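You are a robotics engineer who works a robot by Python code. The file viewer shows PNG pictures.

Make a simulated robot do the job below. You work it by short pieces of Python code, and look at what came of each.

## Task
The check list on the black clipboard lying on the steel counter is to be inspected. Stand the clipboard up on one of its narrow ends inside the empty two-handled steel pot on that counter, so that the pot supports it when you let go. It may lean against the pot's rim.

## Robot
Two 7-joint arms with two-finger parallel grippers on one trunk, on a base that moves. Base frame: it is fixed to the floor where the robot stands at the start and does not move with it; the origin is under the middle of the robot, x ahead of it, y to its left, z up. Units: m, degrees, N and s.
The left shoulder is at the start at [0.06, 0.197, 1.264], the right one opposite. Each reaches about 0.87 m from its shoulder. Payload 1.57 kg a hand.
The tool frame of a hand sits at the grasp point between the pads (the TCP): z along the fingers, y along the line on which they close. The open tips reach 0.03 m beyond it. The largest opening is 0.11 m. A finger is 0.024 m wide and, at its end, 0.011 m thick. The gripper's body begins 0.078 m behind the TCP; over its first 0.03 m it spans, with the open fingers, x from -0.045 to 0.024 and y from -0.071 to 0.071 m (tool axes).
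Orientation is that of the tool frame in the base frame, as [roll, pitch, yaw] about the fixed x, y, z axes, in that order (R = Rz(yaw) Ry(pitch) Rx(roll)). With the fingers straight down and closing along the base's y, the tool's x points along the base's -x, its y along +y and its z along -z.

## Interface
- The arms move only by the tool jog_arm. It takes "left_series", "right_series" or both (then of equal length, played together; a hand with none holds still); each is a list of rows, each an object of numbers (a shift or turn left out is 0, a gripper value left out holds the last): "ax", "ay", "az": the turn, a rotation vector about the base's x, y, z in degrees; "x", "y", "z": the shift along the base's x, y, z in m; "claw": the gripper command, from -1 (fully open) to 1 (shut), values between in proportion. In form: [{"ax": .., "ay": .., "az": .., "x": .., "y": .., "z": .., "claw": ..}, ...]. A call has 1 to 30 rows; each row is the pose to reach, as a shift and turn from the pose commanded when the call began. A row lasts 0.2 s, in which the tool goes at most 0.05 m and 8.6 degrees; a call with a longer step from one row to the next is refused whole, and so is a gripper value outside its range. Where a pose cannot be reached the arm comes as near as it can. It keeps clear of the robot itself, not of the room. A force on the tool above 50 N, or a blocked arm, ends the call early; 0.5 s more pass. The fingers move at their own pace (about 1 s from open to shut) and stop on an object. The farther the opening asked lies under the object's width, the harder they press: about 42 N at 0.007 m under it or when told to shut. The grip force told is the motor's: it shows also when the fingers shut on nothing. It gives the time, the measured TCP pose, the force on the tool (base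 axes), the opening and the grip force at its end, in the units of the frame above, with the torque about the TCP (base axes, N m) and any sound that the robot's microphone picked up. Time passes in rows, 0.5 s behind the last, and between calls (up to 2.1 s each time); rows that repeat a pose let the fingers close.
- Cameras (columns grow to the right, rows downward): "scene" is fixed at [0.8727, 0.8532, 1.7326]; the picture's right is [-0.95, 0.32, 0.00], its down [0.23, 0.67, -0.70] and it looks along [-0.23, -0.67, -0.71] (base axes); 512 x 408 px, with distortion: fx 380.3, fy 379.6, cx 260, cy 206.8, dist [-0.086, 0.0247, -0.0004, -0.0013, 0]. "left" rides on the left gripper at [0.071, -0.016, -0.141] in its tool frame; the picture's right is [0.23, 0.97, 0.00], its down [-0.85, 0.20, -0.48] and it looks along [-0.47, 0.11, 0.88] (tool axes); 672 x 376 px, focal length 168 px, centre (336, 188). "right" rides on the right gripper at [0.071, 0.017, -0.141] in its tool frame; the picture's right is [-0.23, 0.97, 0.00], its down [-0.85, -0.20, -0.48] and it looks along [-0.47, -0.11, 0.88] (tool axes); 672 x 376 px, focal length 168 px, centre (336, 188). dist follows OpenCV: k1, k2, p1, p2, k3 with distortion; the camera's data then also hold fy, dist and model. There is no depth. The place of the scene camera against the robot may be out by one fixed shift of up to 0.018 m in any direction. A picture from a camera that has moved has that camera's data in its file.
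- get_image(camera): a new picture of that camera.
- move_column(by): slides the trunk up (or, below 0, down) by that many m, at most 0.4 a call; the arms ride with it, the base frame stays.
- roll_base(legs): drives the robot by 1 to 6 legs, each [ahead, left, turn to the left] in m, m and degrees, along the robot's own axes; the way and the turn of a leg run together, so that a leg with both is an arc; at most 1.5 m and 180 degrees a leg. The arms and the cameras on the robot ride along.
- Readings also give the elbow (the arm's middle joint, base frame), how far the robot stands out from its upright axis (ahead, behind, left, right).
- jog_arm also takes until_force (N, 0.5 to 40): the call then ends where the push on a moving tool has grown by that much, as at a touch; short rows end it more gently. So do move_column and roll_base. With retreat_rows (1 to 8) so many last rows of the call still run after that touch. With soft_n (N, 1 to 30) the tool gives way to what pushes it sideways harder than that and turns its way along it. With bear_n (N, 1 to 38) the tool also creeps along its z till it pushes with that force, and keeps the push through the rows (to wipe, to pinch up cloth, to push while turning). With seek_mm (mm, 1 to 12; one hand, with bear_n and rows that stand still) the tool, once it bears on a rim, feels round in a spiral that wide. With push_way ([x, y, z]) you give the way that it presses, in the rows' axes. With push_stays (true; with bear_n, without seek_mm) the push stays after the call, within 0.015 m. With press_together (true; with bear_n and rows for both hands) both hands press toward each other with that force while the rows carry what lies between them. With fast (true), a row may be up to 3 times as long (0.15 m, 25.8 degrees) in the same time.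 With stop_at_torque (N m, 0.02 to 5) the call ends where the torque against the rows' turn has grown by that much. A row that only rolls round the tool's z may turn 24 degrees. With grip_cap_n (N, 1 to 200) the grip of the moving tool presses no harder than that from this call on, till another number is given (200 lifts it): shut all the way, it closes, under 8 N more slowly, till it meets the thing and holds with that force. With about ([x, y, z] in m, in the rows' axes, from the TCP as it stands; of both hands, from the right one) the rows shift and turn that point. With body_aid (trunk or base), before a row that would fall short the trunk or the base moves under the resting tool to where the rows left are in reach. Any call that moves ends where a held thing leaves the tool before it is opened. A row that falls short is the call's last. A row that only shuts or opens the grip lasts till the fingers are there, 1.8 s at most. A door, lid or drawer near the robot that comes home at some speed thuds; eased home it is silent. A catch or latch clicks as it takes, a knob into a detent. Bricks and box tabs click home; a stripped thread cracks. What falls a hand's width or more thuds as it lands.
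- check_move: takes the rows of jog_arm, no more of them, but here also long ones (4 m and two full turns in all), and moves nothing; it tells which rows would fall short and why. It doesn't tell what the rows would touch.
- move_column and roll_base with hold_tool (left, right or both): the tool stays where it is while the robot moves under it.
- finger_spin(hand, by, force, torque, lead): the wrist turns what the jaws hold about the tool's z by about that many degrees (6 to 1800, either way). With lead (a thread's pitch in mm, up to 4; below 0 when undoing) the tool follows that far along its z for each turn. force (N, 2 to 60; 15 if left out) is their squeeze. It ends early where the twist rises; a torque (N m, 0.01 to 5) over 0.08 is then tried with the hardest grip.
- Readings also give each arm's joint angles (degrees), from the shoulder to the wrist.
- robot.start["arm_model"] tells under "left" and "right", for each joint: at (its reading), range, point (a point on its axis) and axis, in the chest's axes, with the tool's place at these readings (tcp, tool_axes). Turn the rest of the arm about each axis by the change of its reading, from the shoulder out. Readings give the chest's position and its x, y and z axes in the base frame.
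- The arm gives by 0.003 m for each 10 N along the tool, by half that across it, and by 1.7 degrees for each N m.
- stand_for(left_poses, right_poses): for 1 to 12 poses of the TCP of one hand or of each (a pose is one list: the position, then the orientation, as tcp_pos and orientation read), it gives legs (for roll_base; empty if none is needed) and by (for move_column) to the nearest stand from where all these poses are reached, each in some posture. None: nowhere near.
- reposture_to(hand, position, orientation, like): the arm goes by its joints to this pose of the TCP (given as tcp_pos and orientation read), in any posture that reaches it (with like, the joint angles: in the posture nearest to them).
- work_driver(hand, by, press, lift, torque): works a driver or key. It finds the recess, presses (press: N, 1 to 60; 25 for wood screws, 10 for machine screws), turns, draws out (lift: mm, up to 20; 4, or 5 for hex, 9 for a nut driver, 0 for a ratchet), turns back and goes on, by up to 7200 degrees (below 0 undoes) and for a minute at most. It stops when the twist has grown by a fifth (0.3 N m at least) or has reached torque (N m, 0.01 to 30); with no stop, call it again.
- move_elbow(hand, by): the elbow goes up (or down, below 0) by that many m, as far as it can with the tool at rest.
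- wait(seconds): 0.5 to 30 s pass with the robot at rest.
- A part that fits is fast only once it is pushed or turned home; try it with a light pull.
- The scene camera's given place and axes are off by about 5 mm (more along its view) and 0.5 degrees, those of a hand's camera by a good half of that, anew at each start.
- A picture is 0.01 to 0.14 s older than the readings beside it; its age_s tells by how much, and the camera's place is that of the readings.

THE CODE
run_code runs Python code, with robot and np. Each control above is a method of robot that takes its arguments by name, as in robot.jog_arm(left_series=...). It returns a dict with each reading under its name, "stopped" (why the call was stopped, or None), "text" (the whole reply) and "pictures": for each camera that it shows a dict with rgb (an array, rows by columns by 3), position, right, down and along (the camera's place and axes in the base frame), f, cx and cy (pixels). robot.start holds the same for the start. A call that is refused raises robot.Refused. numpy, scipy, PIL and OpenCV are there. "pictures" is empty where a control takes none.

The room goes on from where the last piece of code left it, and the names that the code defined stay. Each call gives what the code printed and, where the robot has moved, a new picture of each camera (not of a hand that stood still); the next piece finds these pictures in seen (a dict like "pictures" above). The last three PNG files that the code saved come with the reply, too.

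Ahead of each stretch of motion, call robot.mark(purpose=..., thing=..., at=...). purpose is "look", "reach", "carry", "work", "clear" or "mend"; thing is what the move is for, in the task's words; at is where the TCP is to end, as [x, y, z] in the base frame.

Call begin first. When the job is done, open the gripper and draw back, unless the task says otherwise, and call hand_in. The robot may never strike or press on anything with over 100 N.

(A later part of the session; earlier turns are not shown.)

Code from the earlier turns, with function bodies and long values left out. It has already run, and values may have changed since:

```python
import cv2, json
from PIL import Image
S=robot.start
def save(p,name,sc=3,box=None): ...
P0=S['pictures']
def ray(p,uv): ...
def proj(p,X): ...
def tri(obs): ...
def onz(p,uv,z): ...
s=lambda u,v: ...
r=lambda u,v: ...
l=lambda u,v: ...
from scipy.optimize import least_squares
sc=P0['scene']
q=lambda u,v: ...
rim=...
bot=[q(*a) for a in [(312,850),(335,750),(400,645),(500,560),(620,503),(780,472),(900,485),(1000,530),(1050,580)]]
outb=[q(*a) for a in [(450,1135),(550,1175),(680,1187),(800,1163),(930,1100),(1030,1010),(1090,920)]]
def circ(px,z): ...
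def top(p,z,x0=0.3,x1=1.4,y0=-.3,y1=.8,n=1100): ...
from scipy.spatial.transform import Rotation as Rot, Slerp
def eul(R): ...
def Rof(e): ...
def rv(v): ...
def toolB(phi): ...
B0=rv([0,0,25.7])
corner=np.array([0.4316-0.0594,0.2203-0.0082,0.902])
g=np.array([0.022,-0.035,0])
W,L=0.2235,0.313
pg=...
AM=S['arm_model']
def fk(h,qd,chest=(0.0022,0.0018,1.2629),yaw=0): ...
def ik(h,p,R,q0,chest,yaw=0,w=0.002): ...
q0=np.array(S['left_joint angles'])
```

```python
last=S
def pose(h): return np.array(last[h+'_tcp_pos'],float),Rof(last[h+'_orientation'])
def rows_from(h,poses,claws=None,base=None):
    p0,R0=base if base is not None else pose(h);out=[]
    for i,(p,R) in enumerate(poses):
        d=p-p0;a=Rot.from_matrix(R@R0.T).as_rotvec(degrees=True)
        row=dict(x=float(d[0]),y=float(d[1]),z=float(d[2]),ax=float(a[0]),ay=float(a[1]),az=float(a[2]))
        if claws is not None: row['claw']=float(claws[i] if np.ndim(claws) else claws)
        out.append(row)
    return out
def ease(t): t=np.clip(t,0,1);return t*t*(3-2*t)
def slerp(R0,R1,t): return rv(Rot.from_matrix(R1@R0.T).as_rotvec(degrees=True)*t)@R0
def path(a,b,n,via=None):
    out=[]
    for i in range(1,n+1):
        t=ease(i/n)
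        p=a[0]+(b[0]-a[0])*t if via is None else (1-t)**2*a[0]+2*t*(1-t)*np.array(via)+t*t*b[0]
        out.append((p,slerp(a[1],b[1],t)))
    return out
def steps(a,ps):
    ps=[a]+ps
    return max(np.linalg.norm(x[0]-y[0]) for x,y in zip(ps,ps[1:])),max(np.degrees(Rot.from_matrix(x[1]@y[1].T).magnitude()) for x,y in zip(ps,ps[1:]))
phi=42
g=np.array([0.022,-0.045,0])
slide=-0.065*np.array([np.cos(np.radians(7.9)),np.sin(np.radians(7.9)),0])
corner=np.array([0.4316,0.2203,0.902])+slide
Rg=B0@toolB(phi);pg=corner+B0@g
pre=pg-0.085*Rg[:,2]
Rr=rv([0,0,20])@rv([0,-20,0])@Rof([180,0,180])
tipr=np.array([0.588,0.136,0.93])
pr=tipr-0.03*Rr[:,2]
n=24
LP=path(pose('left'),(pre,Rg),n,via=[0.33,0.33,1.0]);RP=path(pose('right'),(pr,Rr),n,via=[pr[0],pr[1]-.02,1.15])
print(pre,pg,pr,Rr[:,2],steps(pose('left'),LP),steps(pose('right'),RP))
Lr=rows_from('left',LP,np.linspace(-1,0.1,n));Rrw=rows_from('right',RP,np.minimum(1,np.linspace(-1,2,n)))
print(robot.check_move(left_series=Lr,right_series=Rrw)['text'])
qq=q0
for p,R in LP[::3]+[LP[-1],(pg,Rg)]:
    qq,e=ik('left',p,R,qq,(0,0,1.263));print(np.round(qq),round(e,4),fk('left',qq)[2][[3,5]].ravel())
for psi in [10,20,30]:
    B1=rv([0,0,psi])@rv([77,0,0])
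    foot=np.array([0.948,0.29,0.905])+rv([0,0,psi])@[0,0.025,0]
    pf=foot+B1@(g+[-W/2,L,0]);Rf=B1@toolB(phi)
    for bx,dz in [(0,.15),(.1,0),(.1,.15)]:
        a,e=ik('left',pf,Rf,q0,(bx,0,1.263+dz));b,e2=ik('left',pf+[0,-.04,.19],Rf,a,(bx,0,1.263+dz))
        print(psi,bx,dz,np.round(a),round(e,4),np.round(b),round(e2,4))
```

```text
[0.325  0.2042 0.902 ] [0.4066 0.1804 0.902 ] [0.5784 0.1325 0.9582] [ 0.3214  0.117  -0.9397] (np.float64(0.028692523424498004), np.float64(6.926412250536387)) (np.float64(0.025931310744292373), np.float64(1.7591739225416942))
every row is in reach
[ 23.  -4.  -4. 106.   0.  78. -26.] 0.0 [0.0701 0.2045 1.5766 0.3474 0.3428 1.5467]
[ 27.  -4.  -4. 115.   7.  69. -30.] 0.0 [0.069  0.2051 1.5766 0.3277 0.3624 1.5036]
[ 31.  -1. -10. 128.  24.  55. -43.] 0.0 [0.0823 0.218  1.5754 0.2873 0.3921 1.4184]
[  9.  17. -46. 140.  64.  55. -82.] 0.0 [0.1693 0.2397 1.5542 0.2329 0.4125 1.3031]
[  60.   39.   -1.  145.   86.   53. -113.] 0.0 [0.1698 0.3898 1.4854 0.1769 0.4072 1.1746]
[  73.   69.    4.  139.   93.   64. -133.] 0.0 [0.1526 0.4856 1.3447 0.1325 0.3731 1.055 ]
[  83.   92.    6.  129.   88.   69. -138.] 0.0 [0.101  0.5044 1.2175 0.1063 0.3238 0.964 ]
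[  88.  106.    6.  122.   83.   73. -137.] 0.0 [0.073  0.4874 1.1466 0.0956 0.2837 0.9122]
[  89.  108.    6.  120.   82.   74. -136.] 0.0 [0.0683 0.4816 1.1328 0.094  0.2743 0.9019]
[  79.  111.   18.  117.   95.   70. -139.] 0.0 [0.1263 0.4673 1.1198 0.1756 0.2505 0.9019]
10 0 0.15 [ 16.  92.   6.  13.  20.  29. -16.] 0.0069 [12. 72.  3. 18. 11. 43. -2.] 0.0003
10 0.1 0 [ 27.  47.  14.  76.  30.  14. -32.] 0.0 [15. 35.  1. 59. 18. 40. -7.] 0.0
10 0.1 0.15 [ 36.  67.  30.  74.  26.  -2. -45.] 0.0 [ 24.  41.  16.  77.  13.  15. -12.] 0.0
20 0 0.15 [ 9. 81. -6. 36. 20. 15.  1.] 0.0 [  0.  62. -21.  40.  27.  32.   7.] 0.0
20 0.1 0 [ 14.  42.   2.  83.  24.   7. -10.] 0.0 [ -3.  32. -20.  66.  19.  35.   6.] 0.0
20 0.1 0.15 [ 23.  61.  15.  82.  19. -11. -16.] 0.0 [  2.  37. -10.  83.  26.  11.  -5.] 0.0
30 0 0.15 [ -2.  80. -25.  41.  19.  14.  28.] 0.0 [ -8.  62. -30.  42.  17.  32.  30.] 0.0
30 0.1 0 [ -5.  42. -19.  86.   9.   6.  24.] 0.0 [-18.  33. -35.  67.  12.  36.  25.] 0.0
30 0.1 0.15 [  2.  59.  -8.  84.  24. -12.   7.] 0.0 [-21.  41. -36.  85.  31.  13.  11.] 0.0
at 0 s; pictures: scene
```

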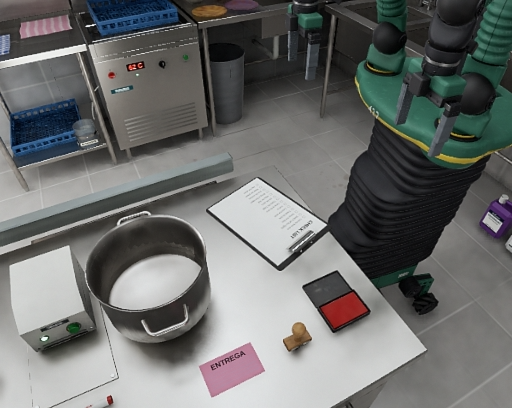

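```python
LP=path(pose('left'),(pre,Rg),n,via=[0.35,0.40,1.02])
Lr=rows_from('left',LP,np.linspace(-1,0.1,n))
c=robot.check_move(left_series=rows_from('left',LP+[(pg,Rg),(pg+[0,0,.05],Rg)]),right_series=rows_from('right',RP+[(pr+[0,0,-.03],Rr),(pr+slide+[0,0,-.03],Rr)]))['text'];print(c)
if c.startswith('every row'):
    robot.mark(purpose='reach',thing='clipboard',at=pr.tolist())
    last=robot.jog_arm(left_series=Lr,right_series=Rrw);print(last['text'])
```

```text
every row is in reach
clock: 6.3
left_tcp_pos: [0.3244, 0.2027, 0.9025]
left_orientation: [-90.0, -0.1, -106.3]
left_force: [0.1, -0.1, -0.7]
left_moment: [0.02, 0.02, 0.03]
left_width: 0.049
left_grip_force: 0.1
left_joint angles: [73.4, 107.7, 1.5, 120.7, 90.9, 88.9, -138.5]
left_elbow: [0.1461, 0.4696, 1.1338]
right_tcp_pos: [0.5781, 0.1307, 0.9611]
right_orientation: [180.0, 19.6, -160.2]
right_force: [0.8, -0.7, 0.3]
right_moment: [0.03, 0.0, 0.0]
right_width: 0.0001
right_grip_force: 32.3
right_joint angles: [-28.2, 60.8, 9.6, 75.1, -27.3, 27.3, 34.1]
right_elbow: [0.3103, -0.0575, 1.3871]
left joints allow a turn about the tool's z of: [30.0, -310.0]
right joints allow a turn about the tool's z of: [0.0, -230.0]
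trunk travel left (down, up): [-0.759, 0.231]
robot x, y, heading: [0.0013, 0.0006, -0.2]
stands out: [0.601, 0.29, 0.549, 0.286]
chest position: [0.0025, 0.0022, 1.2641]
chest axes: [[1.0, 0.0, -0.0018], [0.0, 1.0, -0.0021], [0.0018, 0.0021, 1.0]]
at 6 s; pictures: scene, right, left
```

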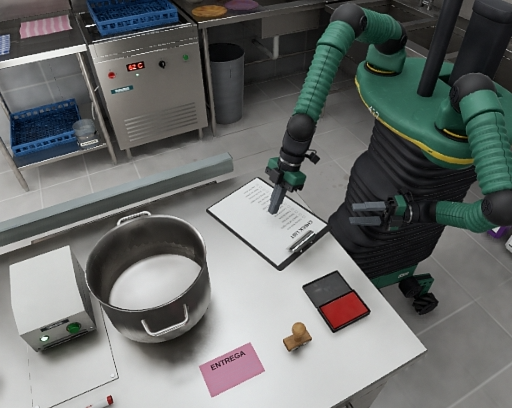

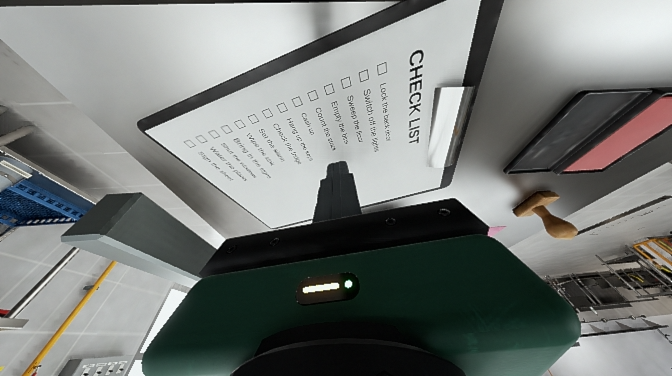

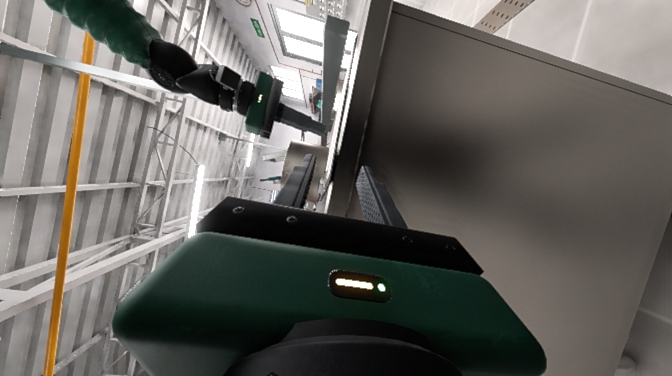

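```python
P1=dict(seen)
robot.mark(purpose='reach',thing='clipboard',at=(pr+[0,0,-.024]).tolist())
last=robot.jog_arm(right_series=[dict(z=-z) for z in [.005,.01,.014,.018,.02,.022,.024,.026,.028,.03,.032,.034,.036]],until_force=3.5)
def rep(h):
    print(last['stopped'],{k:v for k,v in last.items() if k.startswith(h+'_') or 'sound' in k or k in('clock','chest position')})
rep('right')
```

```text
stopped in row 9 (right hand): the force on the tool changed by as much as was asked; the commanded pose now lies on the row's line, as far along as the tool got {'clock': 8.6, 'right_tcp_pos': [0.5781, 0.1302, 0.9366], 'right_orientation': [-179.9, 19.6, -160.2], 'right_force': [0.3, -0.9, 1.6], 'right_moment': [-0.02, -0.02, -0.03], 'right_width': 0.0001, 'right_grip_force': 32.6, 'right_joint angles': [-27.9, 64.2, 10.3, 73.5, -30.4, 26.0, 36.4], 'right_elbow': [0.3173, -0.0543, 1.3657], 'chest position': [0.0022, 0.0019, 1.2641]}
at 9 s; pictures: scene, right
```

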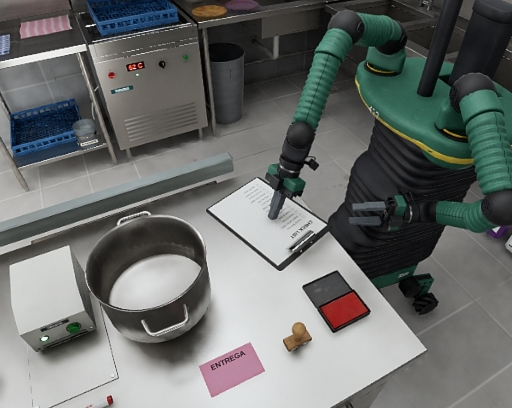

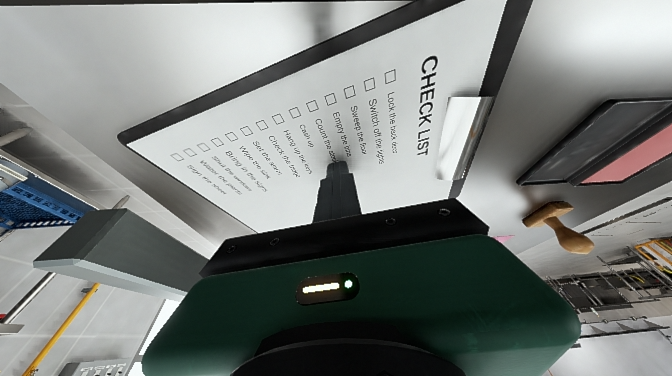

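```python
P2=dict(seen)
p0=pose('right')[0]
robot.mark(purpose='work',thing='clipboard',at=(p0+slide).tolist())
rows=[dict(x=0.0)]*2+[dict(x=float(slide[0]*ease(i/10)),y=float(slide[1]*ease(i/10))) for i in range(1,11)]
last=robot.jog_arm(right_series=rows,bear_n=7,push_way=[0,0,-1]);rep('right')
```

```text
stopped in row 11 (right hand): the arm was blocked (hand on something outside); the commanded pose is now the measured one {'clock': 11.3, 'right_tcp_pos': [0.5243, 0.1228, 0.9365], 'right_orientation': [179.9, 20.1, -160.1], 'right_force': [-0.5, 0.4, 3.1], 'right_moment': [0.0, 0.0, 0.03], 'right_width': 0.0001, 'right_grip_force': 32.6, 'right_joint angles': [-28.8, 57.7, 11.5, 89.4, -47.7, 19.3, 56.9], 'right_elbow': [0.3024, -0.0567, 1.4022], 'chest position': [0.0024, 0.0022, 1.2638]}
at 11 s; pictures: scene, right
```

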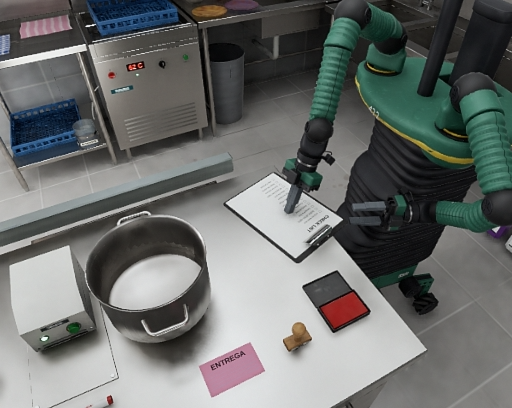

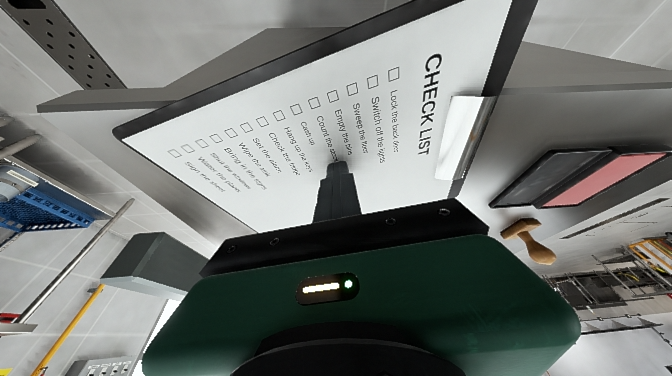

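```python
P3=dict(seen);P3['left']=robot.get_image(camera='left')['pictures']['left']
def topg(p,z,x0,x1,y0,y1,n=900,marks=()):
    im=top(p,z,x0,x1,y0,y1,n).copy()
    for x in np.arange(np.ceil(x0/.05)*.05,x1,.05):
        v=int(round((x1-x)/(x1-x0)*(n-1)));cv2.line(im,(0,v),(n,v),(0,200,255),1);cv2.putText(im,'%.2f'%x,(2,v-2),0,.45,(255,255,0),1)
    for y in np.arange(np.ceil(y0/.05)*.05,y1,.05):
        u=int(round((y1-y)/(y1-y0)*(n-1)));cv2.line(im,(u,0),(u,n),(0,200,255),1);cv2.putText(im,'%.2f'%y,(u+2,12),0,.45,(255,255,0),1)
    for poly in marks:
        cv2.polylines(im,[np.array([[(y1-a[1])/(y1-y0)*(n-1),(x1-a[0])/(x1-x0)*(n-1)] for a in poly]).round().astype(np.int32)],True,(255,0,0),1)
    return im
pg=np.array([0.413,0.185,0.902])
fing=[pg+Rg@a for a in [(-.012,0,.03),(.012,0,.03),(.012,0,-.078),(-.012,0,-.078)]]
Image.fromarray(topg(P3['right'],.902,.32,.77,-.12,.33,marks=[fing])).save('a.png')
Image.fromarray(topg(P3['scene'],.902,.32,.77,-.12,.33,marks=[fing])).save('b.png')
save(P3['left'],'c.png',5,(240,0,440,230))
```

```text
at 11 s; pictures: a.png, b.png, c.png
```

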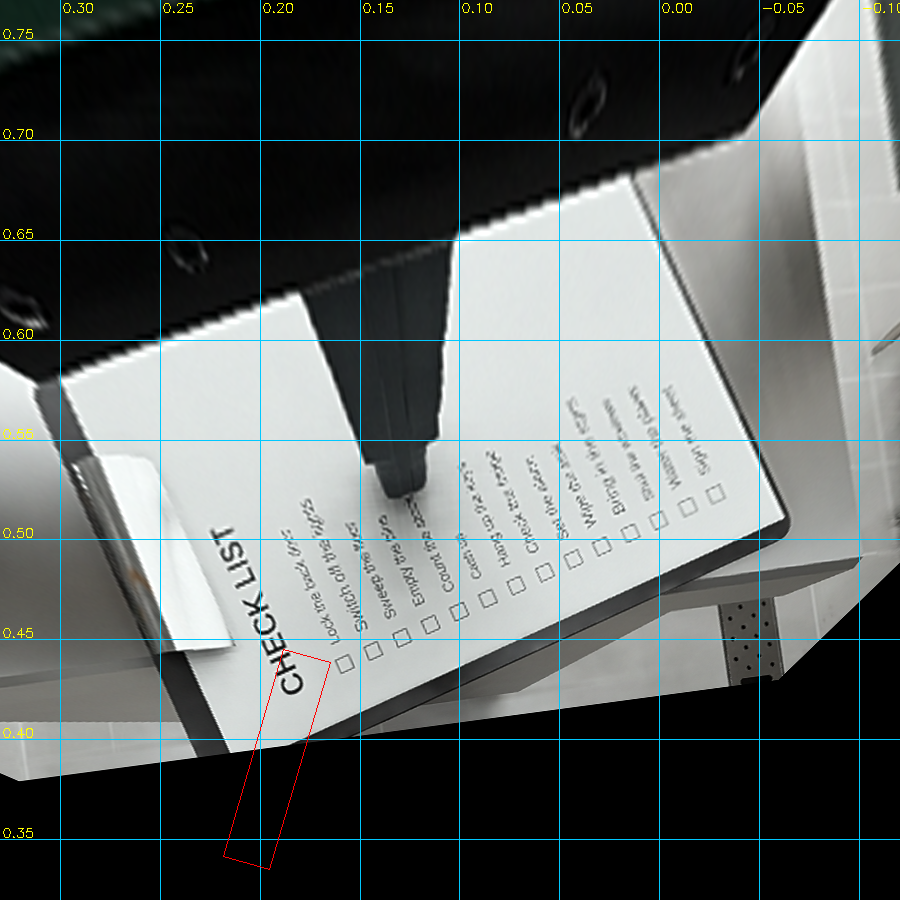

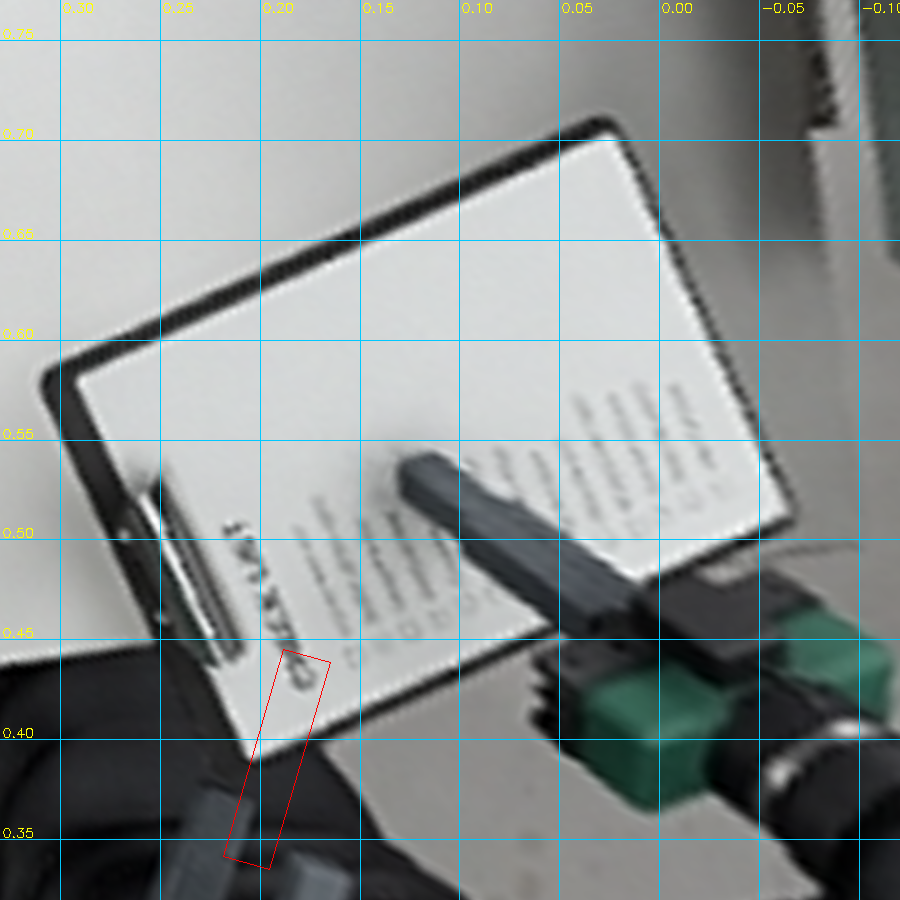

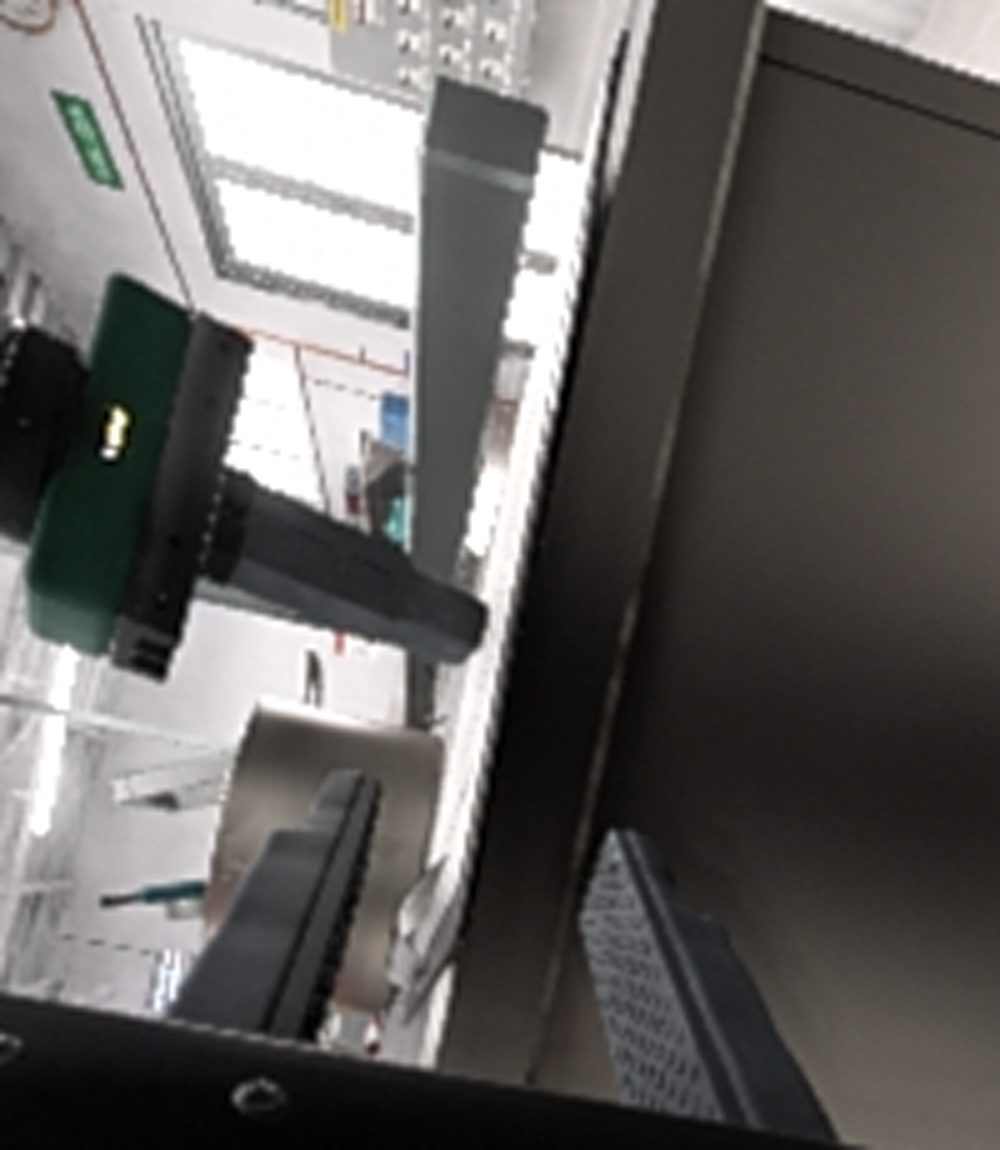

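```python
pg=np.array([0.412,0.186,0.9027])
n=18
LP=path(pose('left'),(pg,Rg),n)
park=(np.array([0.40,-0.24,1.16]),Rof([180,0,180]))
RP=path(pose('right'),park,n,via=[0.51,0.10,1.12])
print(steps(pose('right'),RP))
Lr=rows_from('left',LP,np.linspace(0.1,0.45,n));Rrw=rows_from('right',RP,np.clip(np.linspace(1.6,-1.3,n),-1,1))
c=robot.check_move(left_series=Lr,right_series=Rrw)['text'];print(c)
if c.startswith('every row'):
    robot.mark(purpose='reach',thing='clipboard',at=pg.tolist())
    last=robot.jog_arm(left_series=Lr,right_series=Rrw);rep('left');rep('right')
```

```text
(np.float64(0.04173551492705926), np.float64(2.342403099845134))
every row is in reach
None {'clock': 15.9, 'left_tcp_pos': [0.4121, 0.1844, 0.903], 'left_orientation': [-89.9, 0.4, -106.3], 'left_force': [-0.1, 0.2, 0.2], 'left_moment': [0.0, 0.02, 0.0], 'left_width': 0.0311, 'left_grip_force': 0.0, 'left_joint angles': [68.1, 107.7, 15.7, 117.2, 101.1, 80.3, -137.1], 'left_elbow': [0.1754, 0.4592, 1.1398], 'chest position': [0.001, 0.0002, 1.263]}
None {'clock': 15.9, 'right_tcp_pos': [0.4011, -0.2384, 1.1608], 'right_orientation': [180.0, 0.2, -179.7], 'right_force': [-0.1, 0.4, 0.7], 'right_moment': [0.0, 0.0, 0.03], 'right_width': 0.1079, 'right_grip_force': 0.0, 'right_joint angles': [31.1, 7.9, 25.6, 120.8, -4.3, 51.9, -3.4], 'right_elbow': [0.1324, -0.2215, 1.5706], 'chest position': [0.001, 0.0002, 1.263]}
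at 16 s; pictures: scene, right, left
```

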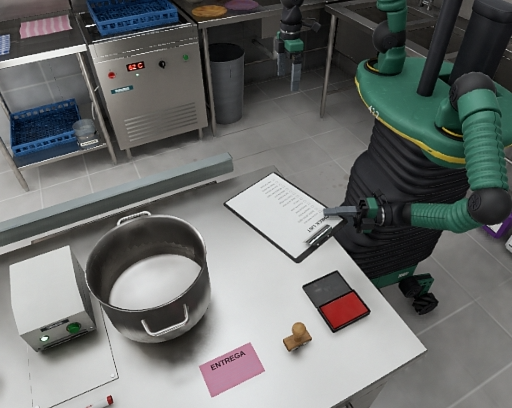

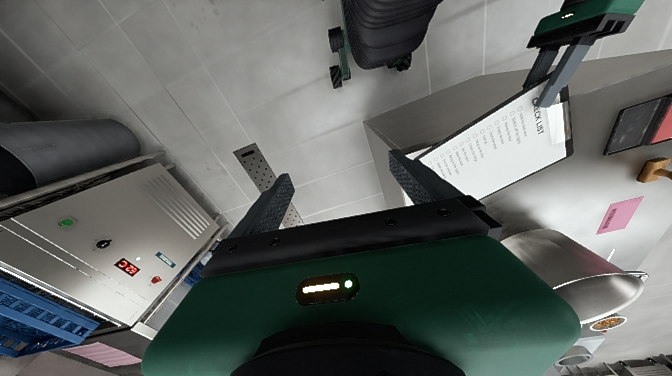

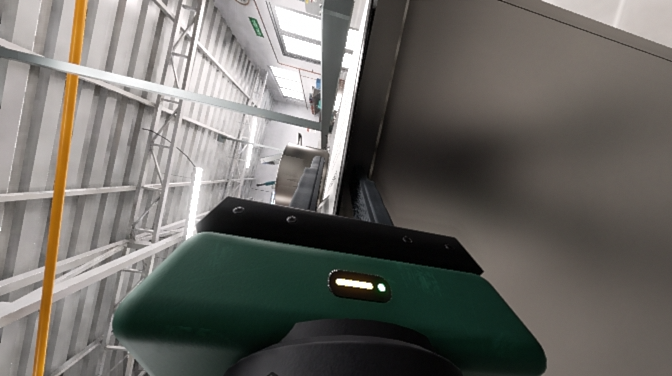

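```python
P4=dict(seen)
for uv in [(318,125),(200,97),(60,66),(2,52)]:
    o,d=ray(P4['left'],uv);print(o,d,np.degrees(np.arctan2(d[1],d[0])),np.degrees(np.arcsin(d[2])))
robot.mark(purpose='reach',thing='clipboard',at=pg.tolist())
last=robot.jog_arm(left_series=[dict(claw=1.0)]);rep('left')
save(P4['left'],'a.png',3,(0,0,450,260));save(P4['right'],'b.png',5,(440,20,672,376));save(P4['scene'],'c.png',3)
```

```text
[0.2572 0.1565 0.9186] [ 0.9896 -0.1263  0.0688] -7.275674488012549 3.9452600620616405
[0.2572 0.1565 0.9186] [ 0.8169 -0.104   0.5673] -7.257679996059486 34.56302388762308
[0.2572 0.1565 0.9186] [ 0.5985 -0.0701  0.798 ] -6.675988412914458 52.94391547434866
[0.2572 0.1565 0.9186] [ 0.536  -0.0634  0.8418] -6.744889474234 57.33358119051806
None {'clock': 16.7, 'left_tcp_pos': [0.4118, 0.1846, 0.9031], 'left_orientation': [-90.0, 0.1, -106.4], 'left_force': [-0.2, -0.1, 0.4], 'left_mean force': [-0.16, 0.22, 0.06], 'left_moment': [0.0, 0.17, 0.01], 'left_width': 0.0039, 'left_grip_force': 41.8, 'left_joint angles': [68.1, 107.5, 15.6, 117.6, 101.3, 80.1, -137.1], 'left_elbow': [0.1725, 0.4584, 1.1389], 'chest position': [0.0013, 0.0003, 1.263]}
at 17 s; pictures: scene, left, a.png, b.png, c.png
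```

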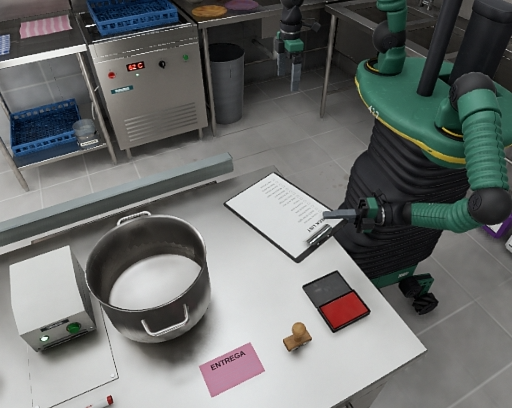

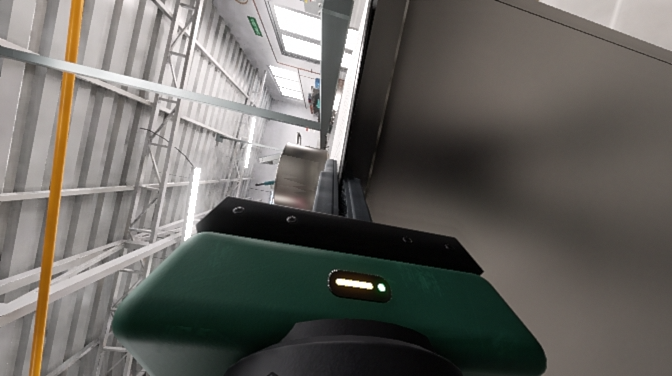

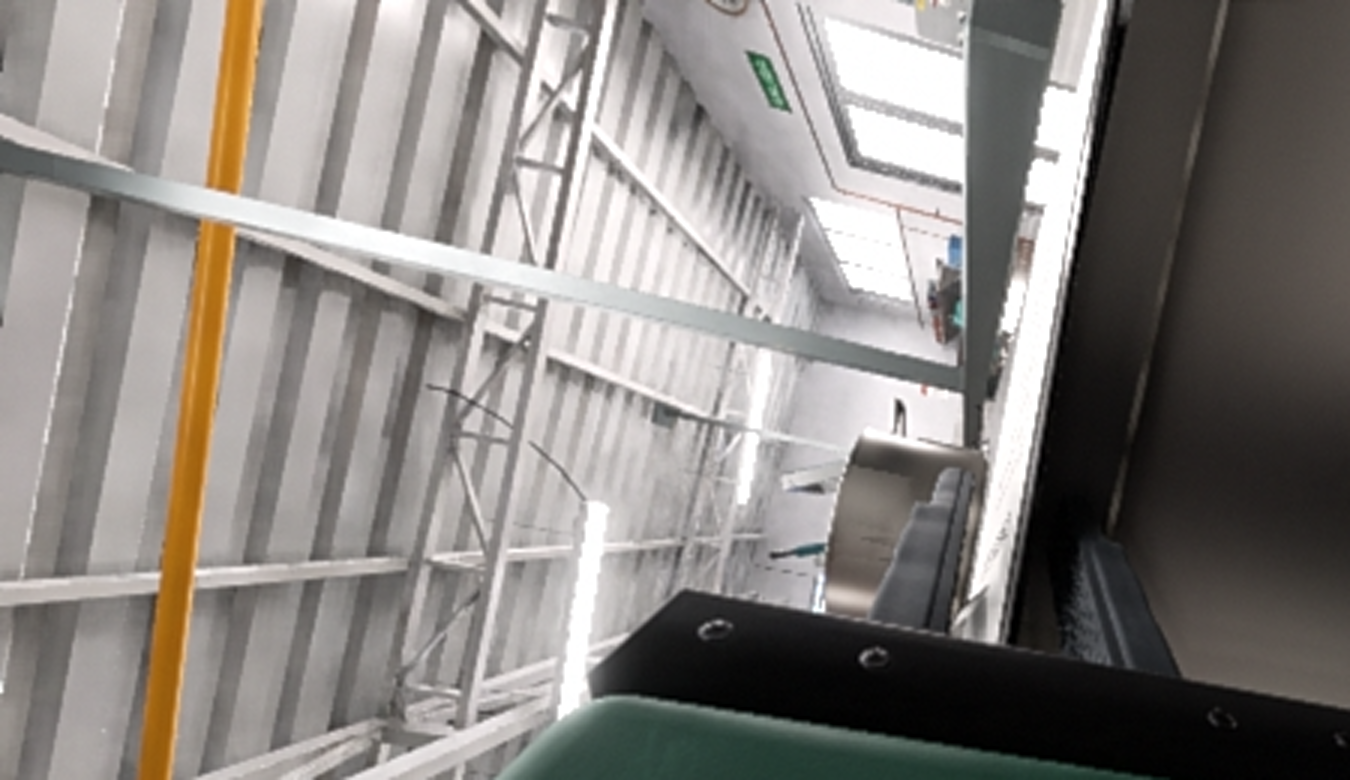

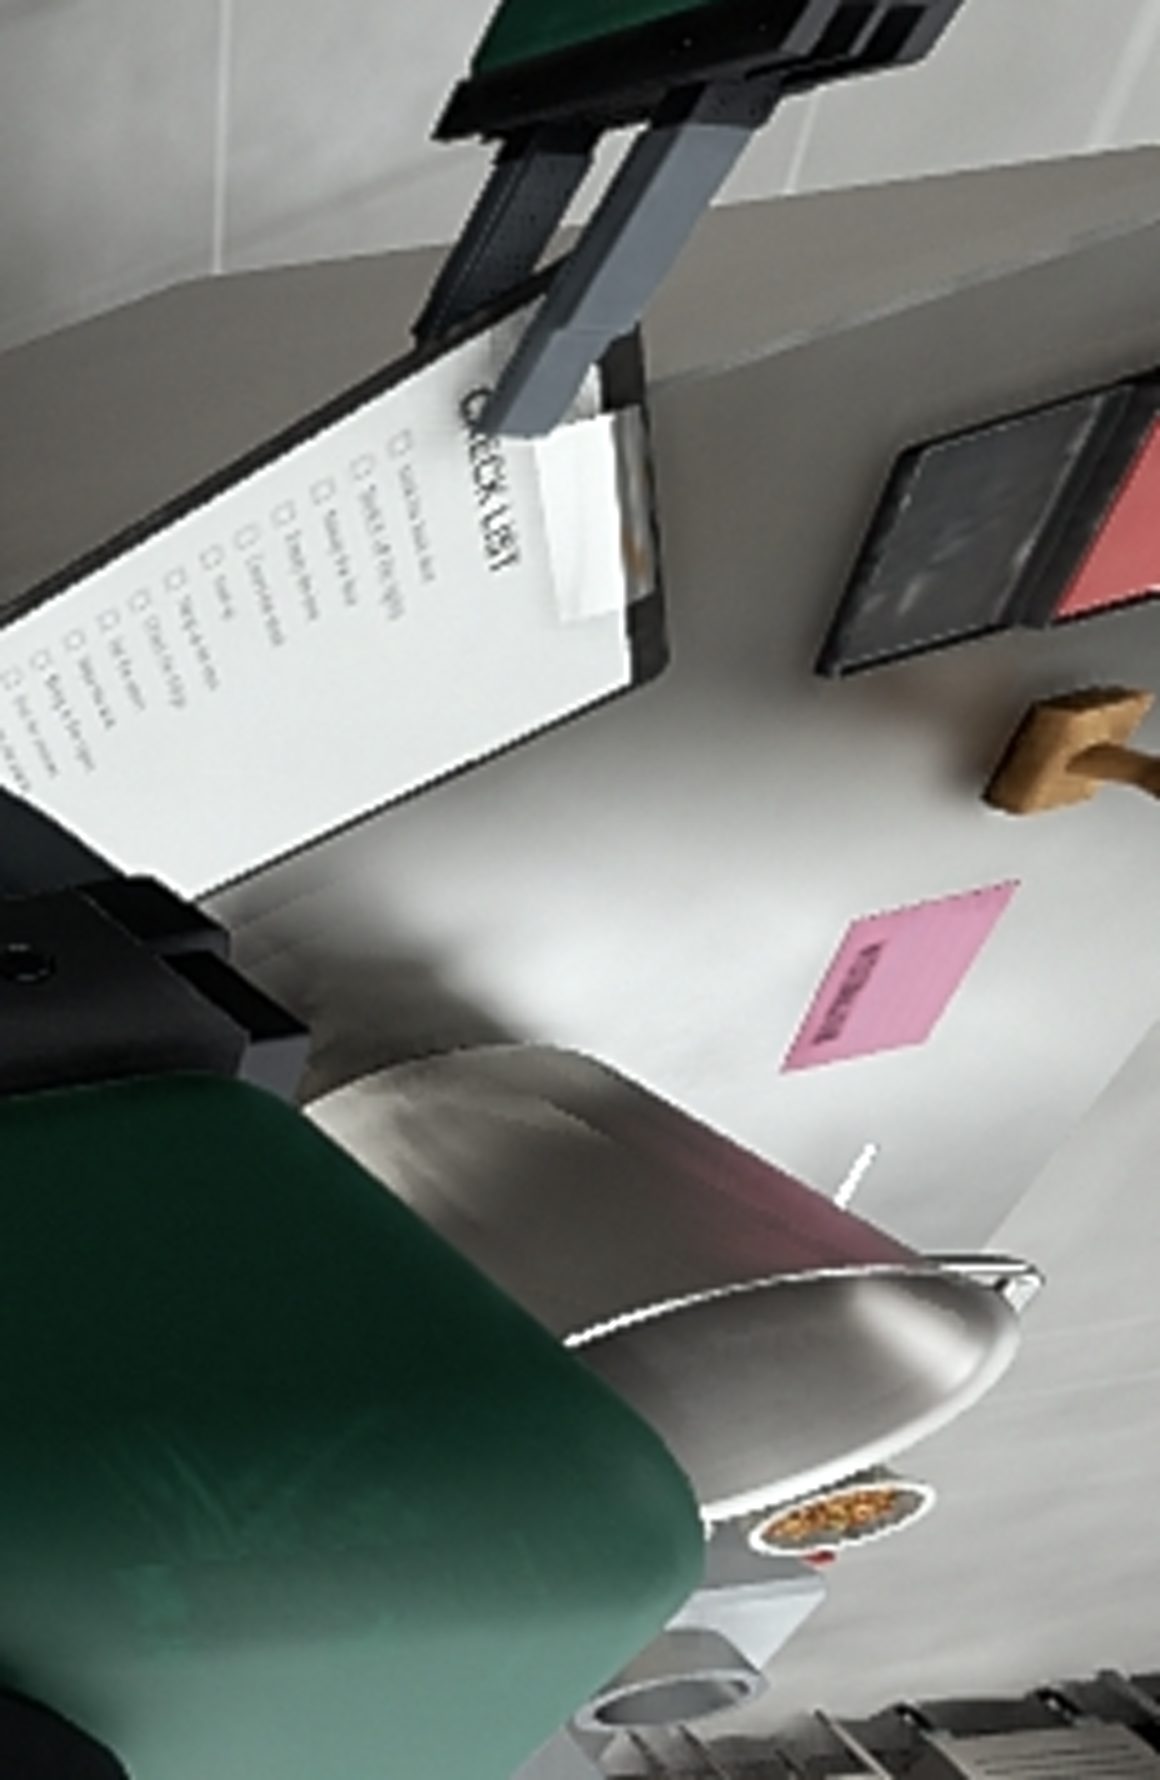

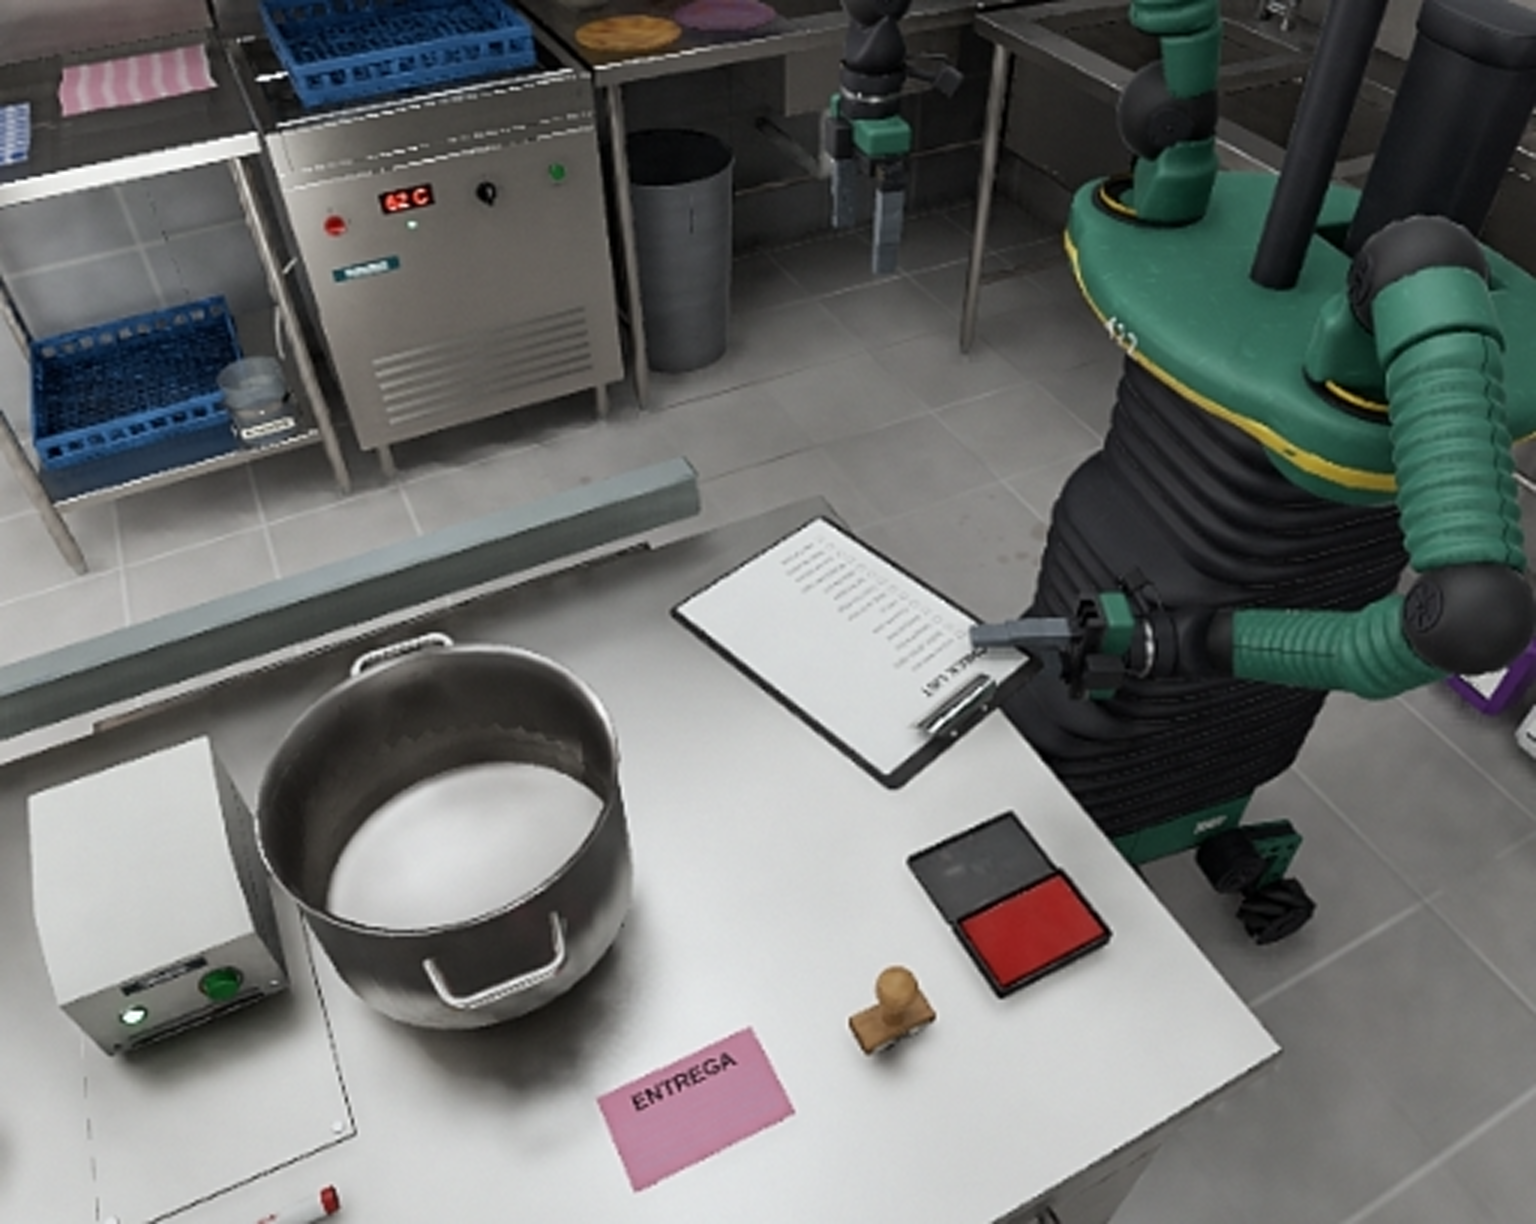

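```python
pG,RG=pose('left')
B0=rv([0,0,24.8]);W,L=0.226,0.315
TB=RG.T@B0                       # board axes in tool frame
footT=TB@np.array([0.0905,-0.266,-0.001])
def board(p,R): 
    f=p+R@footT;B=R@TB
    return np.array([f+B@a for a in [(-W/2,0,0),(W/2,0,0),(W/2,L,0),(-W/2,L,0)]])
def hand_for(foot,psi,lean):
    R=rv([0,0,psi])@rv([90-lean,0,0])@TB.T;return np.array(foot)-R@footT,R
qq_=lambda u,v:((u+.5)/5-.5+440,(v+.5)/5-.5+20)
rimR=[qq_(*a) for a in [(570,1343),(700,1298),(800,1276),(900,1268),(980,1287),(1015,1325),(990,1385),(900,1450),(800,1495),(712,1520)]]
def raycirc(p,uv,c):
    th=np.linspace(0,2*np.pi,1440);C=proj(p,np.stack([c[0]+c[3]*np.cos(th),c[1]+c[3]*np.sin(th),c[2]+0*th],1))
    return cv2.pointPolygonTest(C.astype(np.float32),(float(uv[0]),float(uv[1])),True)
f=least_squares(lambda c:[raycirc(sc,a,c) for a in rim]+[raycirc(P4['right'],a,c) for a in rimR],[.948,.29,1.055,.131],diff_step=1e-3)
print(f.x,np.round(f.fun,1))
pot=np.array([0.947,0.292])
psi=15
hover=hand_for([pot[0]-0.1,pot[1]+.008,1.10],psi,5)
a=pose('left');n=30;LP=[]
for i in range(1,n+1):
    t=ease(i/n);via=np.array([0.43,0.22,1.27])
    p=(1-t)**2*a[0]+2*t*(1-t)*via+t*t*hover[0]
    LP.append((p,slerp(a[1],hover[1],ease((i-5)/(n-5)))))
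print(hover[0],steps(a,LP))
qq=np.array(last['left_joint angles'])
for p,R in LP[1::3]:
    b=board(p,R);qq,e=ik('left',p,R,qq,(0,0,1.263));print(p,b[0],b[1],np.round(qq),round(e,4))
Lr=rows_from('left',LP)
print(robot.check_move(left_series=Lr)['text'])
fin=hand_for([pot[0]-0.1,pot[1]+.02,0.905],psi,15)
print(robot.check_move(left_series=rows_from('left',LP[1::2]+[fin]))['text'])
```

```text
[0.9474 0.2942 1.0602 0.1313] [-0.1  0.   0.   0.  -0.1  0.  -0.1 -0.2  0.8  0.9  0.7  1.3  0.8  0.1
  0.5  0.4  0.2  0.5 -0.  -0.1 -0.8 -0.8 -1.1 -1.6 -1.  -1.  -0.8 -0.4
 -0.4  0.2]
[0.7538 0.298  1.3651] (np.float64(0.02935236423351856), np.float64(5.124628340506445))
[0.4123 0.1855 0.9124] [ 0.5035 -0.0654  0.9114] [0.7086 0.0294 0.9114] [  78.  109.   19.  119.   96.   70. -138.] 0.0
[0.4162 0.1901 0.956 ] [ 0.5073 -0.0608  0.955 ] [0.7125 0.034  0.955 ] [  77.  102.   21.  127.  101.   71. -141.] 0.0
[0.4276 0.1983 1.0235] [ 0.5172 -0.0526  1.0067] [0.7229 0.0411 1.0078] [  71.   86.   24.  140.  112.   75. -142.] 0.0
[0.4513 0.2101 1.1015] [ 0.5352 -0.0365  1.0434] [0.7424 0.0537 1.047 ] [  70.   64.   34.  147.  125.   69. -137.] 0.0157
[0.4901 0.2251 1.1783] [ 0.5625 -0.005   1.064 ] [0.7719 0.0798 1.0702] [  58.   27.   34.  147.  136.   57. -113.] 0.0141
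[0.5434 0.2423 1.2453] [0.5979 0.0458 1.0731] [0.8099 0.1239 1.0806] [ 24.   7.   4. 136. 127.  38. -92.] 0.0
[0.6065 0.2604 1.2975] [0.639  0.1117 1.0782] [0.8534 0.1827 1.085 ] [ 47.  10.  35. 116.  89.  14. -63.] 0.0
[0.6703 0.2773 1.3337] [0.681  0.1809 1.085 ] [0.8974 0.2458 1.0895] [19. 17. 10. 93. 22. 19. -2.] 0.0
[0.7231 0.2905 1.3552] [0.7166 0.2379 1.0936] [0.9343 0.2986 1.0954] [ 5. 28. -6. 72.  9. 31.  6.] 0.0
[0.7517 0.2975 1.3645] [0.7364 0.2685 1.0995] [0.9546 0.3271 1.0997] [  2.  35. -10.  57.   6.  39.   7.] 0.0
left hand would fall short: row 10, 11, 12, 13, 14, 15, 16, 17, 18, 19, 20 (row 10: joint 4 at its end (1 is at the shoulder); short by 0.011 m and 1.0 degrees; another posture of the arm reaches the last pose; with body_aid the robot looks for a place from which the rows are in reach)
left hand would fall short: row 5, 6, 7, 8, 9, 10, 11 (row 5: joint 4 at its end (1 is at the shoulder); short by 0.013 m and 1.0 degrees; another posture of the arm reaches the last pose; with body_aid the robot looks for a place from which the rows are in reach)
at 17 s; pictures: scene
```

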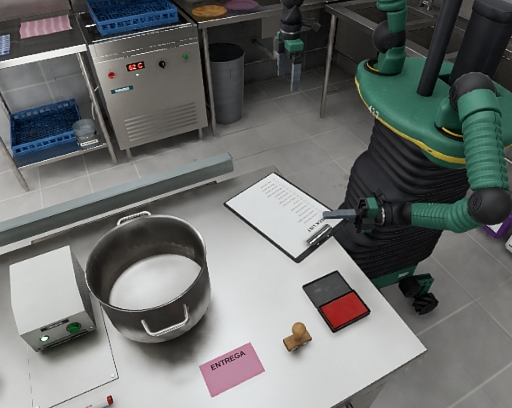

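```python
pot=np.array([0.947,0.293]);psi=12
hover=hand_for([pot[0]-0.11,pot[1]+.008,1.10],psi,5)
def carry(v1,v2,n=30,k=4):
    out=[]
    for i in range(1,n+1):
        t=ease(i/n)
        p=(1-t)**3*a[0]+3*t*(1-t)**2*np.array(v1)+3*t*t*(1-t)*np.array(v2)+t**3*hover[0]
        out.append((p,slerp(a[1],hover[1],ease((i-k)/(n-k)))))
    return out
def potclear(p,R):
    b=board(p,R);U,V=np.meshgrid(np.linspace(0,1,20),np.linspace(0,1,25))
    X=b[0]+U.reshape(-1,1)*(b[1]-b[0])+V.reshape(-1,1)*(b[3]-b[0])
    dr=np.maximum(np.linalg.norm(X[:,:2]-pot,axis=1)-.135,0);dz=np.maximum(X[:,2]-1.062,0)
    return np.hypot(dr,dz).min(),X[:,2].min()
LP=carry([0.44,0.20,1.05],[0.62,0.33,1.27])
print(steps(a,LP));qq=np.array(last['left_joint angles'])
for p,R in LP[1::2]:
    qq,e=ik('left',p,R,qq,(0,0,1.263));print(p,np.round(potclear(p,R),3),np.round(qq),round(e,4))
Lr=rows_from('left',LP)
print(robot.check_move(left_series=Lr)['text'])
fin=hand_for([pot[0]-0.11,pot[1]+.02,0.905],psi,15)
print(robot.check_move(left_series=rows_from('left',LP[1::2]+[fin]))['text'])
# base front and cabinet face
print(onz(P0['right'],(307,88),0.05),onz(P0['right'],(366,73),0.05),onz(P0['right'],(332,119),0.0),onz(P0['right'],(432,78),0.0))
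```

```text
(np.float64(0.0332431106663823), np.float64(4.938882797997632))
[0.413  0.1852 0.9088] [0.192 0.908] [  78.  110.   19.  118.   96.   70. -138.] 0.0
[0.417  0.1876 0.925 ] [0.187 0.924] [  77.  107.   20.  121.   98.   70. -139.] 0.0
[0.4253 0.1928 0.9511] [0.178 0.943] [  75.  101.   22.  126.  103.   71. -140.] 0.0
[0.4395 0.2018 0.9861] [0.162 0.96 ] [  69.   91.   23.  133.  111.   74. -142.] 0.0
[0.4607 0.215  1.0286] [0.139 0.974] [  62.   75.   24.  139.  122.   76. -138.] 0.0
[0.4889 0.2317 1.0768] [0.108 0.988] [  51.   54.   21.  142.  132.   74. -128.] 0.0
[0.5232 0.2504 1.1278] [0.071 1.001] [  34.   35.    8.  140.  135.   67. -113.] 0.0
[0.5615 0.269  1.1788] [0.036 1.015] [  6.  25. -20. 133. 130.  57. -96.] 0.0
[0.6013 0.2852 1.2269] [0.002 1.03 ] [ -1.  20. -26. 121. 117.  42. -85.] 0.0
[0.6398 0.2974 1.2694] [0.    1.045] [ -5.  20. -29. 108.  97.  32. -67.] 0.0
[0.6746 0.3047 1.3046] [0.003 1.061] [ -7.  23. -31.  94.  72.  29. -46.] 0.0
[0.7036 0.3073 1.3316] [0.016 1.076] [-11.  28. -35.  82.  55.  33. -30.] 0.0
[0.7254 0.3066 1.3504] [0.027 1.088] [-12.  33. -39.  70.  47.  38. -21.] 0.0
[0.7391 0.3048 1.3614] [0.035 1.097] [-12.  37. -41.  63.  42.  42. -17.] 0.0
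[0.7439 0.3039 1.3651] [0.038 1.1  ] [-12.  38. -42.  60.  41.  43. -16.] 0.0
every row is in reach
every row is in reach
[ 0.2781 -0.215   0.05  ] [0.2862 0.2082 0.05  ] [ 0.524  -0.0928  0.    ] [0.4214 0.6758 0.    ]
at 17 s; pictures: scene
```

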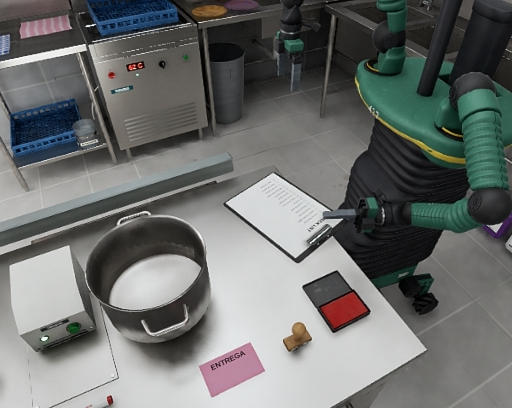

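```python
hover=hand_for([pot[0]-0.11,pot[1]+.008,1.11],psi,5)
sh=np.array([.06,.197,1.264]);res=[]
import itertools
for x1,z1,x2,y2,z2,k in itertools.product([.46,.50,.54],[1.0,1.06],[.54,.58,.62],[.28,.34],[1.32,1.40],[4,7,10]):
    P=carry([x1,0.21,z1],[x2,y2,z2],k=k)
    d=min(np.linalg.norm(p-.243*R[:,2]-sh) for p,R in P);c=min(potclear(p,R)[0] for p,R in P[8::2])
    res.append((min(d-.245,c-.045),d,c,x1,z1,x2,y2,z2,k))
res.sort(reverse=True)
for r_ in res[:10]:print(np.round(r_,3))
_,_,_,x1,z1,x2,y2,z2,k=res[0]
LP=carry([x1,0.21,z1],[x2,y2,z2],k=k)
print(steps(a,LP));qq=np.array(last['left_joint angles'])
for p,R in LP[1::2]:
    qq,e=ik('left',p,R,qq,(0,0,1.263));print(p,np.round(potclear(p,R),3),np.round(qq),round(e,4))
Lr=rows_from('left',LP)
print(robot.check_move(left_series=Lr)['text'])
```

```text
[ 0.004  0.302  0.049  0.54   1.06   0.62   0.34   1.4   10.   ]
[ 0.004  0.297  0.049  0.54   1.06   0.62   0.28   1.4   10.   ]
[ 0.004  0.294  0.049  0.54   1.06   0.58   0.34   1.4   10.   ]
[ 0.004  0.288  0.049  0.5    1.06   0.62   0.34   1.4   10.   ]
[ 0.004  0.287  0.049  0.54   1.06   0.58   0.28   1.4   10.   ]
[ 0.004  0.284  0.049  0.54   1.06   0.54   0.34   1.4   10.   ]
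[ 0.004  0.282  0.049  0.5    1.06   0.62   0.28   1.4   10.   ]
[ 0.004  0.279  0.049  0.5    1.06   0.58   0.34   1.4   10.   ]
[ 0.004  0.277  0.049  0.54   1.06   0.54   0.28   1.4   10.   ]
[ 0.004  0.275  0.049  0.46   1.06   0.62   0.34   1.4   10.   ]
(np.float64(0.03654291245835771), np.float64(6.411792345164107))
[0.4167 0.1856 0.9092] [0.188 0.908] [  78.  110.   20.  118.   97.   70. -138.] 0.0
[0.4302 0.189  0.9272] [0.174 0.926] [  76.  106.   22.  120.  100.   70. -138.] 0.0
[0.4503 0.1956 0.9574] [0.153 0.956] [  73.  101.   25.  124.  105.   70. -138.] 0.0
[0.4753 0.2062 0.9996] [0.126 0.999] [  70.   91.   29.  129.  112.   71. -135.] 0.0
[0.5034 0.2207 1.0525] [0.095 1.052] [  67.   79.   33.  133.  120.   70. -129.] 0.0
[0.5333 0.2385 1.1129] [0.076 1.101] [  63.   62.   36.  135.  128.   68. -119.] 0.0
[0.564  0.2578 1.1763] [0.096 1.134] [  56.   42.   32.  133.  132.   63. -104.] 0.0
[0.5949 0.2764 1.2369] [0.108 1.152] [ 48.  26.  25. 126. 127.  51. -89.] 0.0
[0.6254 0.2921 1.2897] [0.104 1.155] [ 57.  22.  38. 115. 112.  33. -78.] 0.0
[0.6548 0.3032 1.3304] [0.095 1.149] [ 63.  24.  50. 102.  72.  17. -47.] 0.0
[0.6822 0.309  1.3575] [0.082 1.138] [ 44.  23.  33.  88.  37.  22. -16.] 0.0
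[0.7065 0.3101 1.3716] [0.068 1.126] [23. 24. 10. 76. 25. 30. -7.] 0.0
[0.7261 0.308  1.3762] [0.057 1.117] [11. 29. -3. 66. 17. 36. -3.] 0.0
[0.7392 0.3052 1.3759] [0.05  1.112] [ 5. 32. -9. 60. 14. 39. -2.] 0.0
[0.7439 0.3039 1.3751] [0.048 1.11 ] [  3.  34. -12.  57.  13.  41.  -2.] 0.0
every row is in reach
at 17 s; pictures: scene
```

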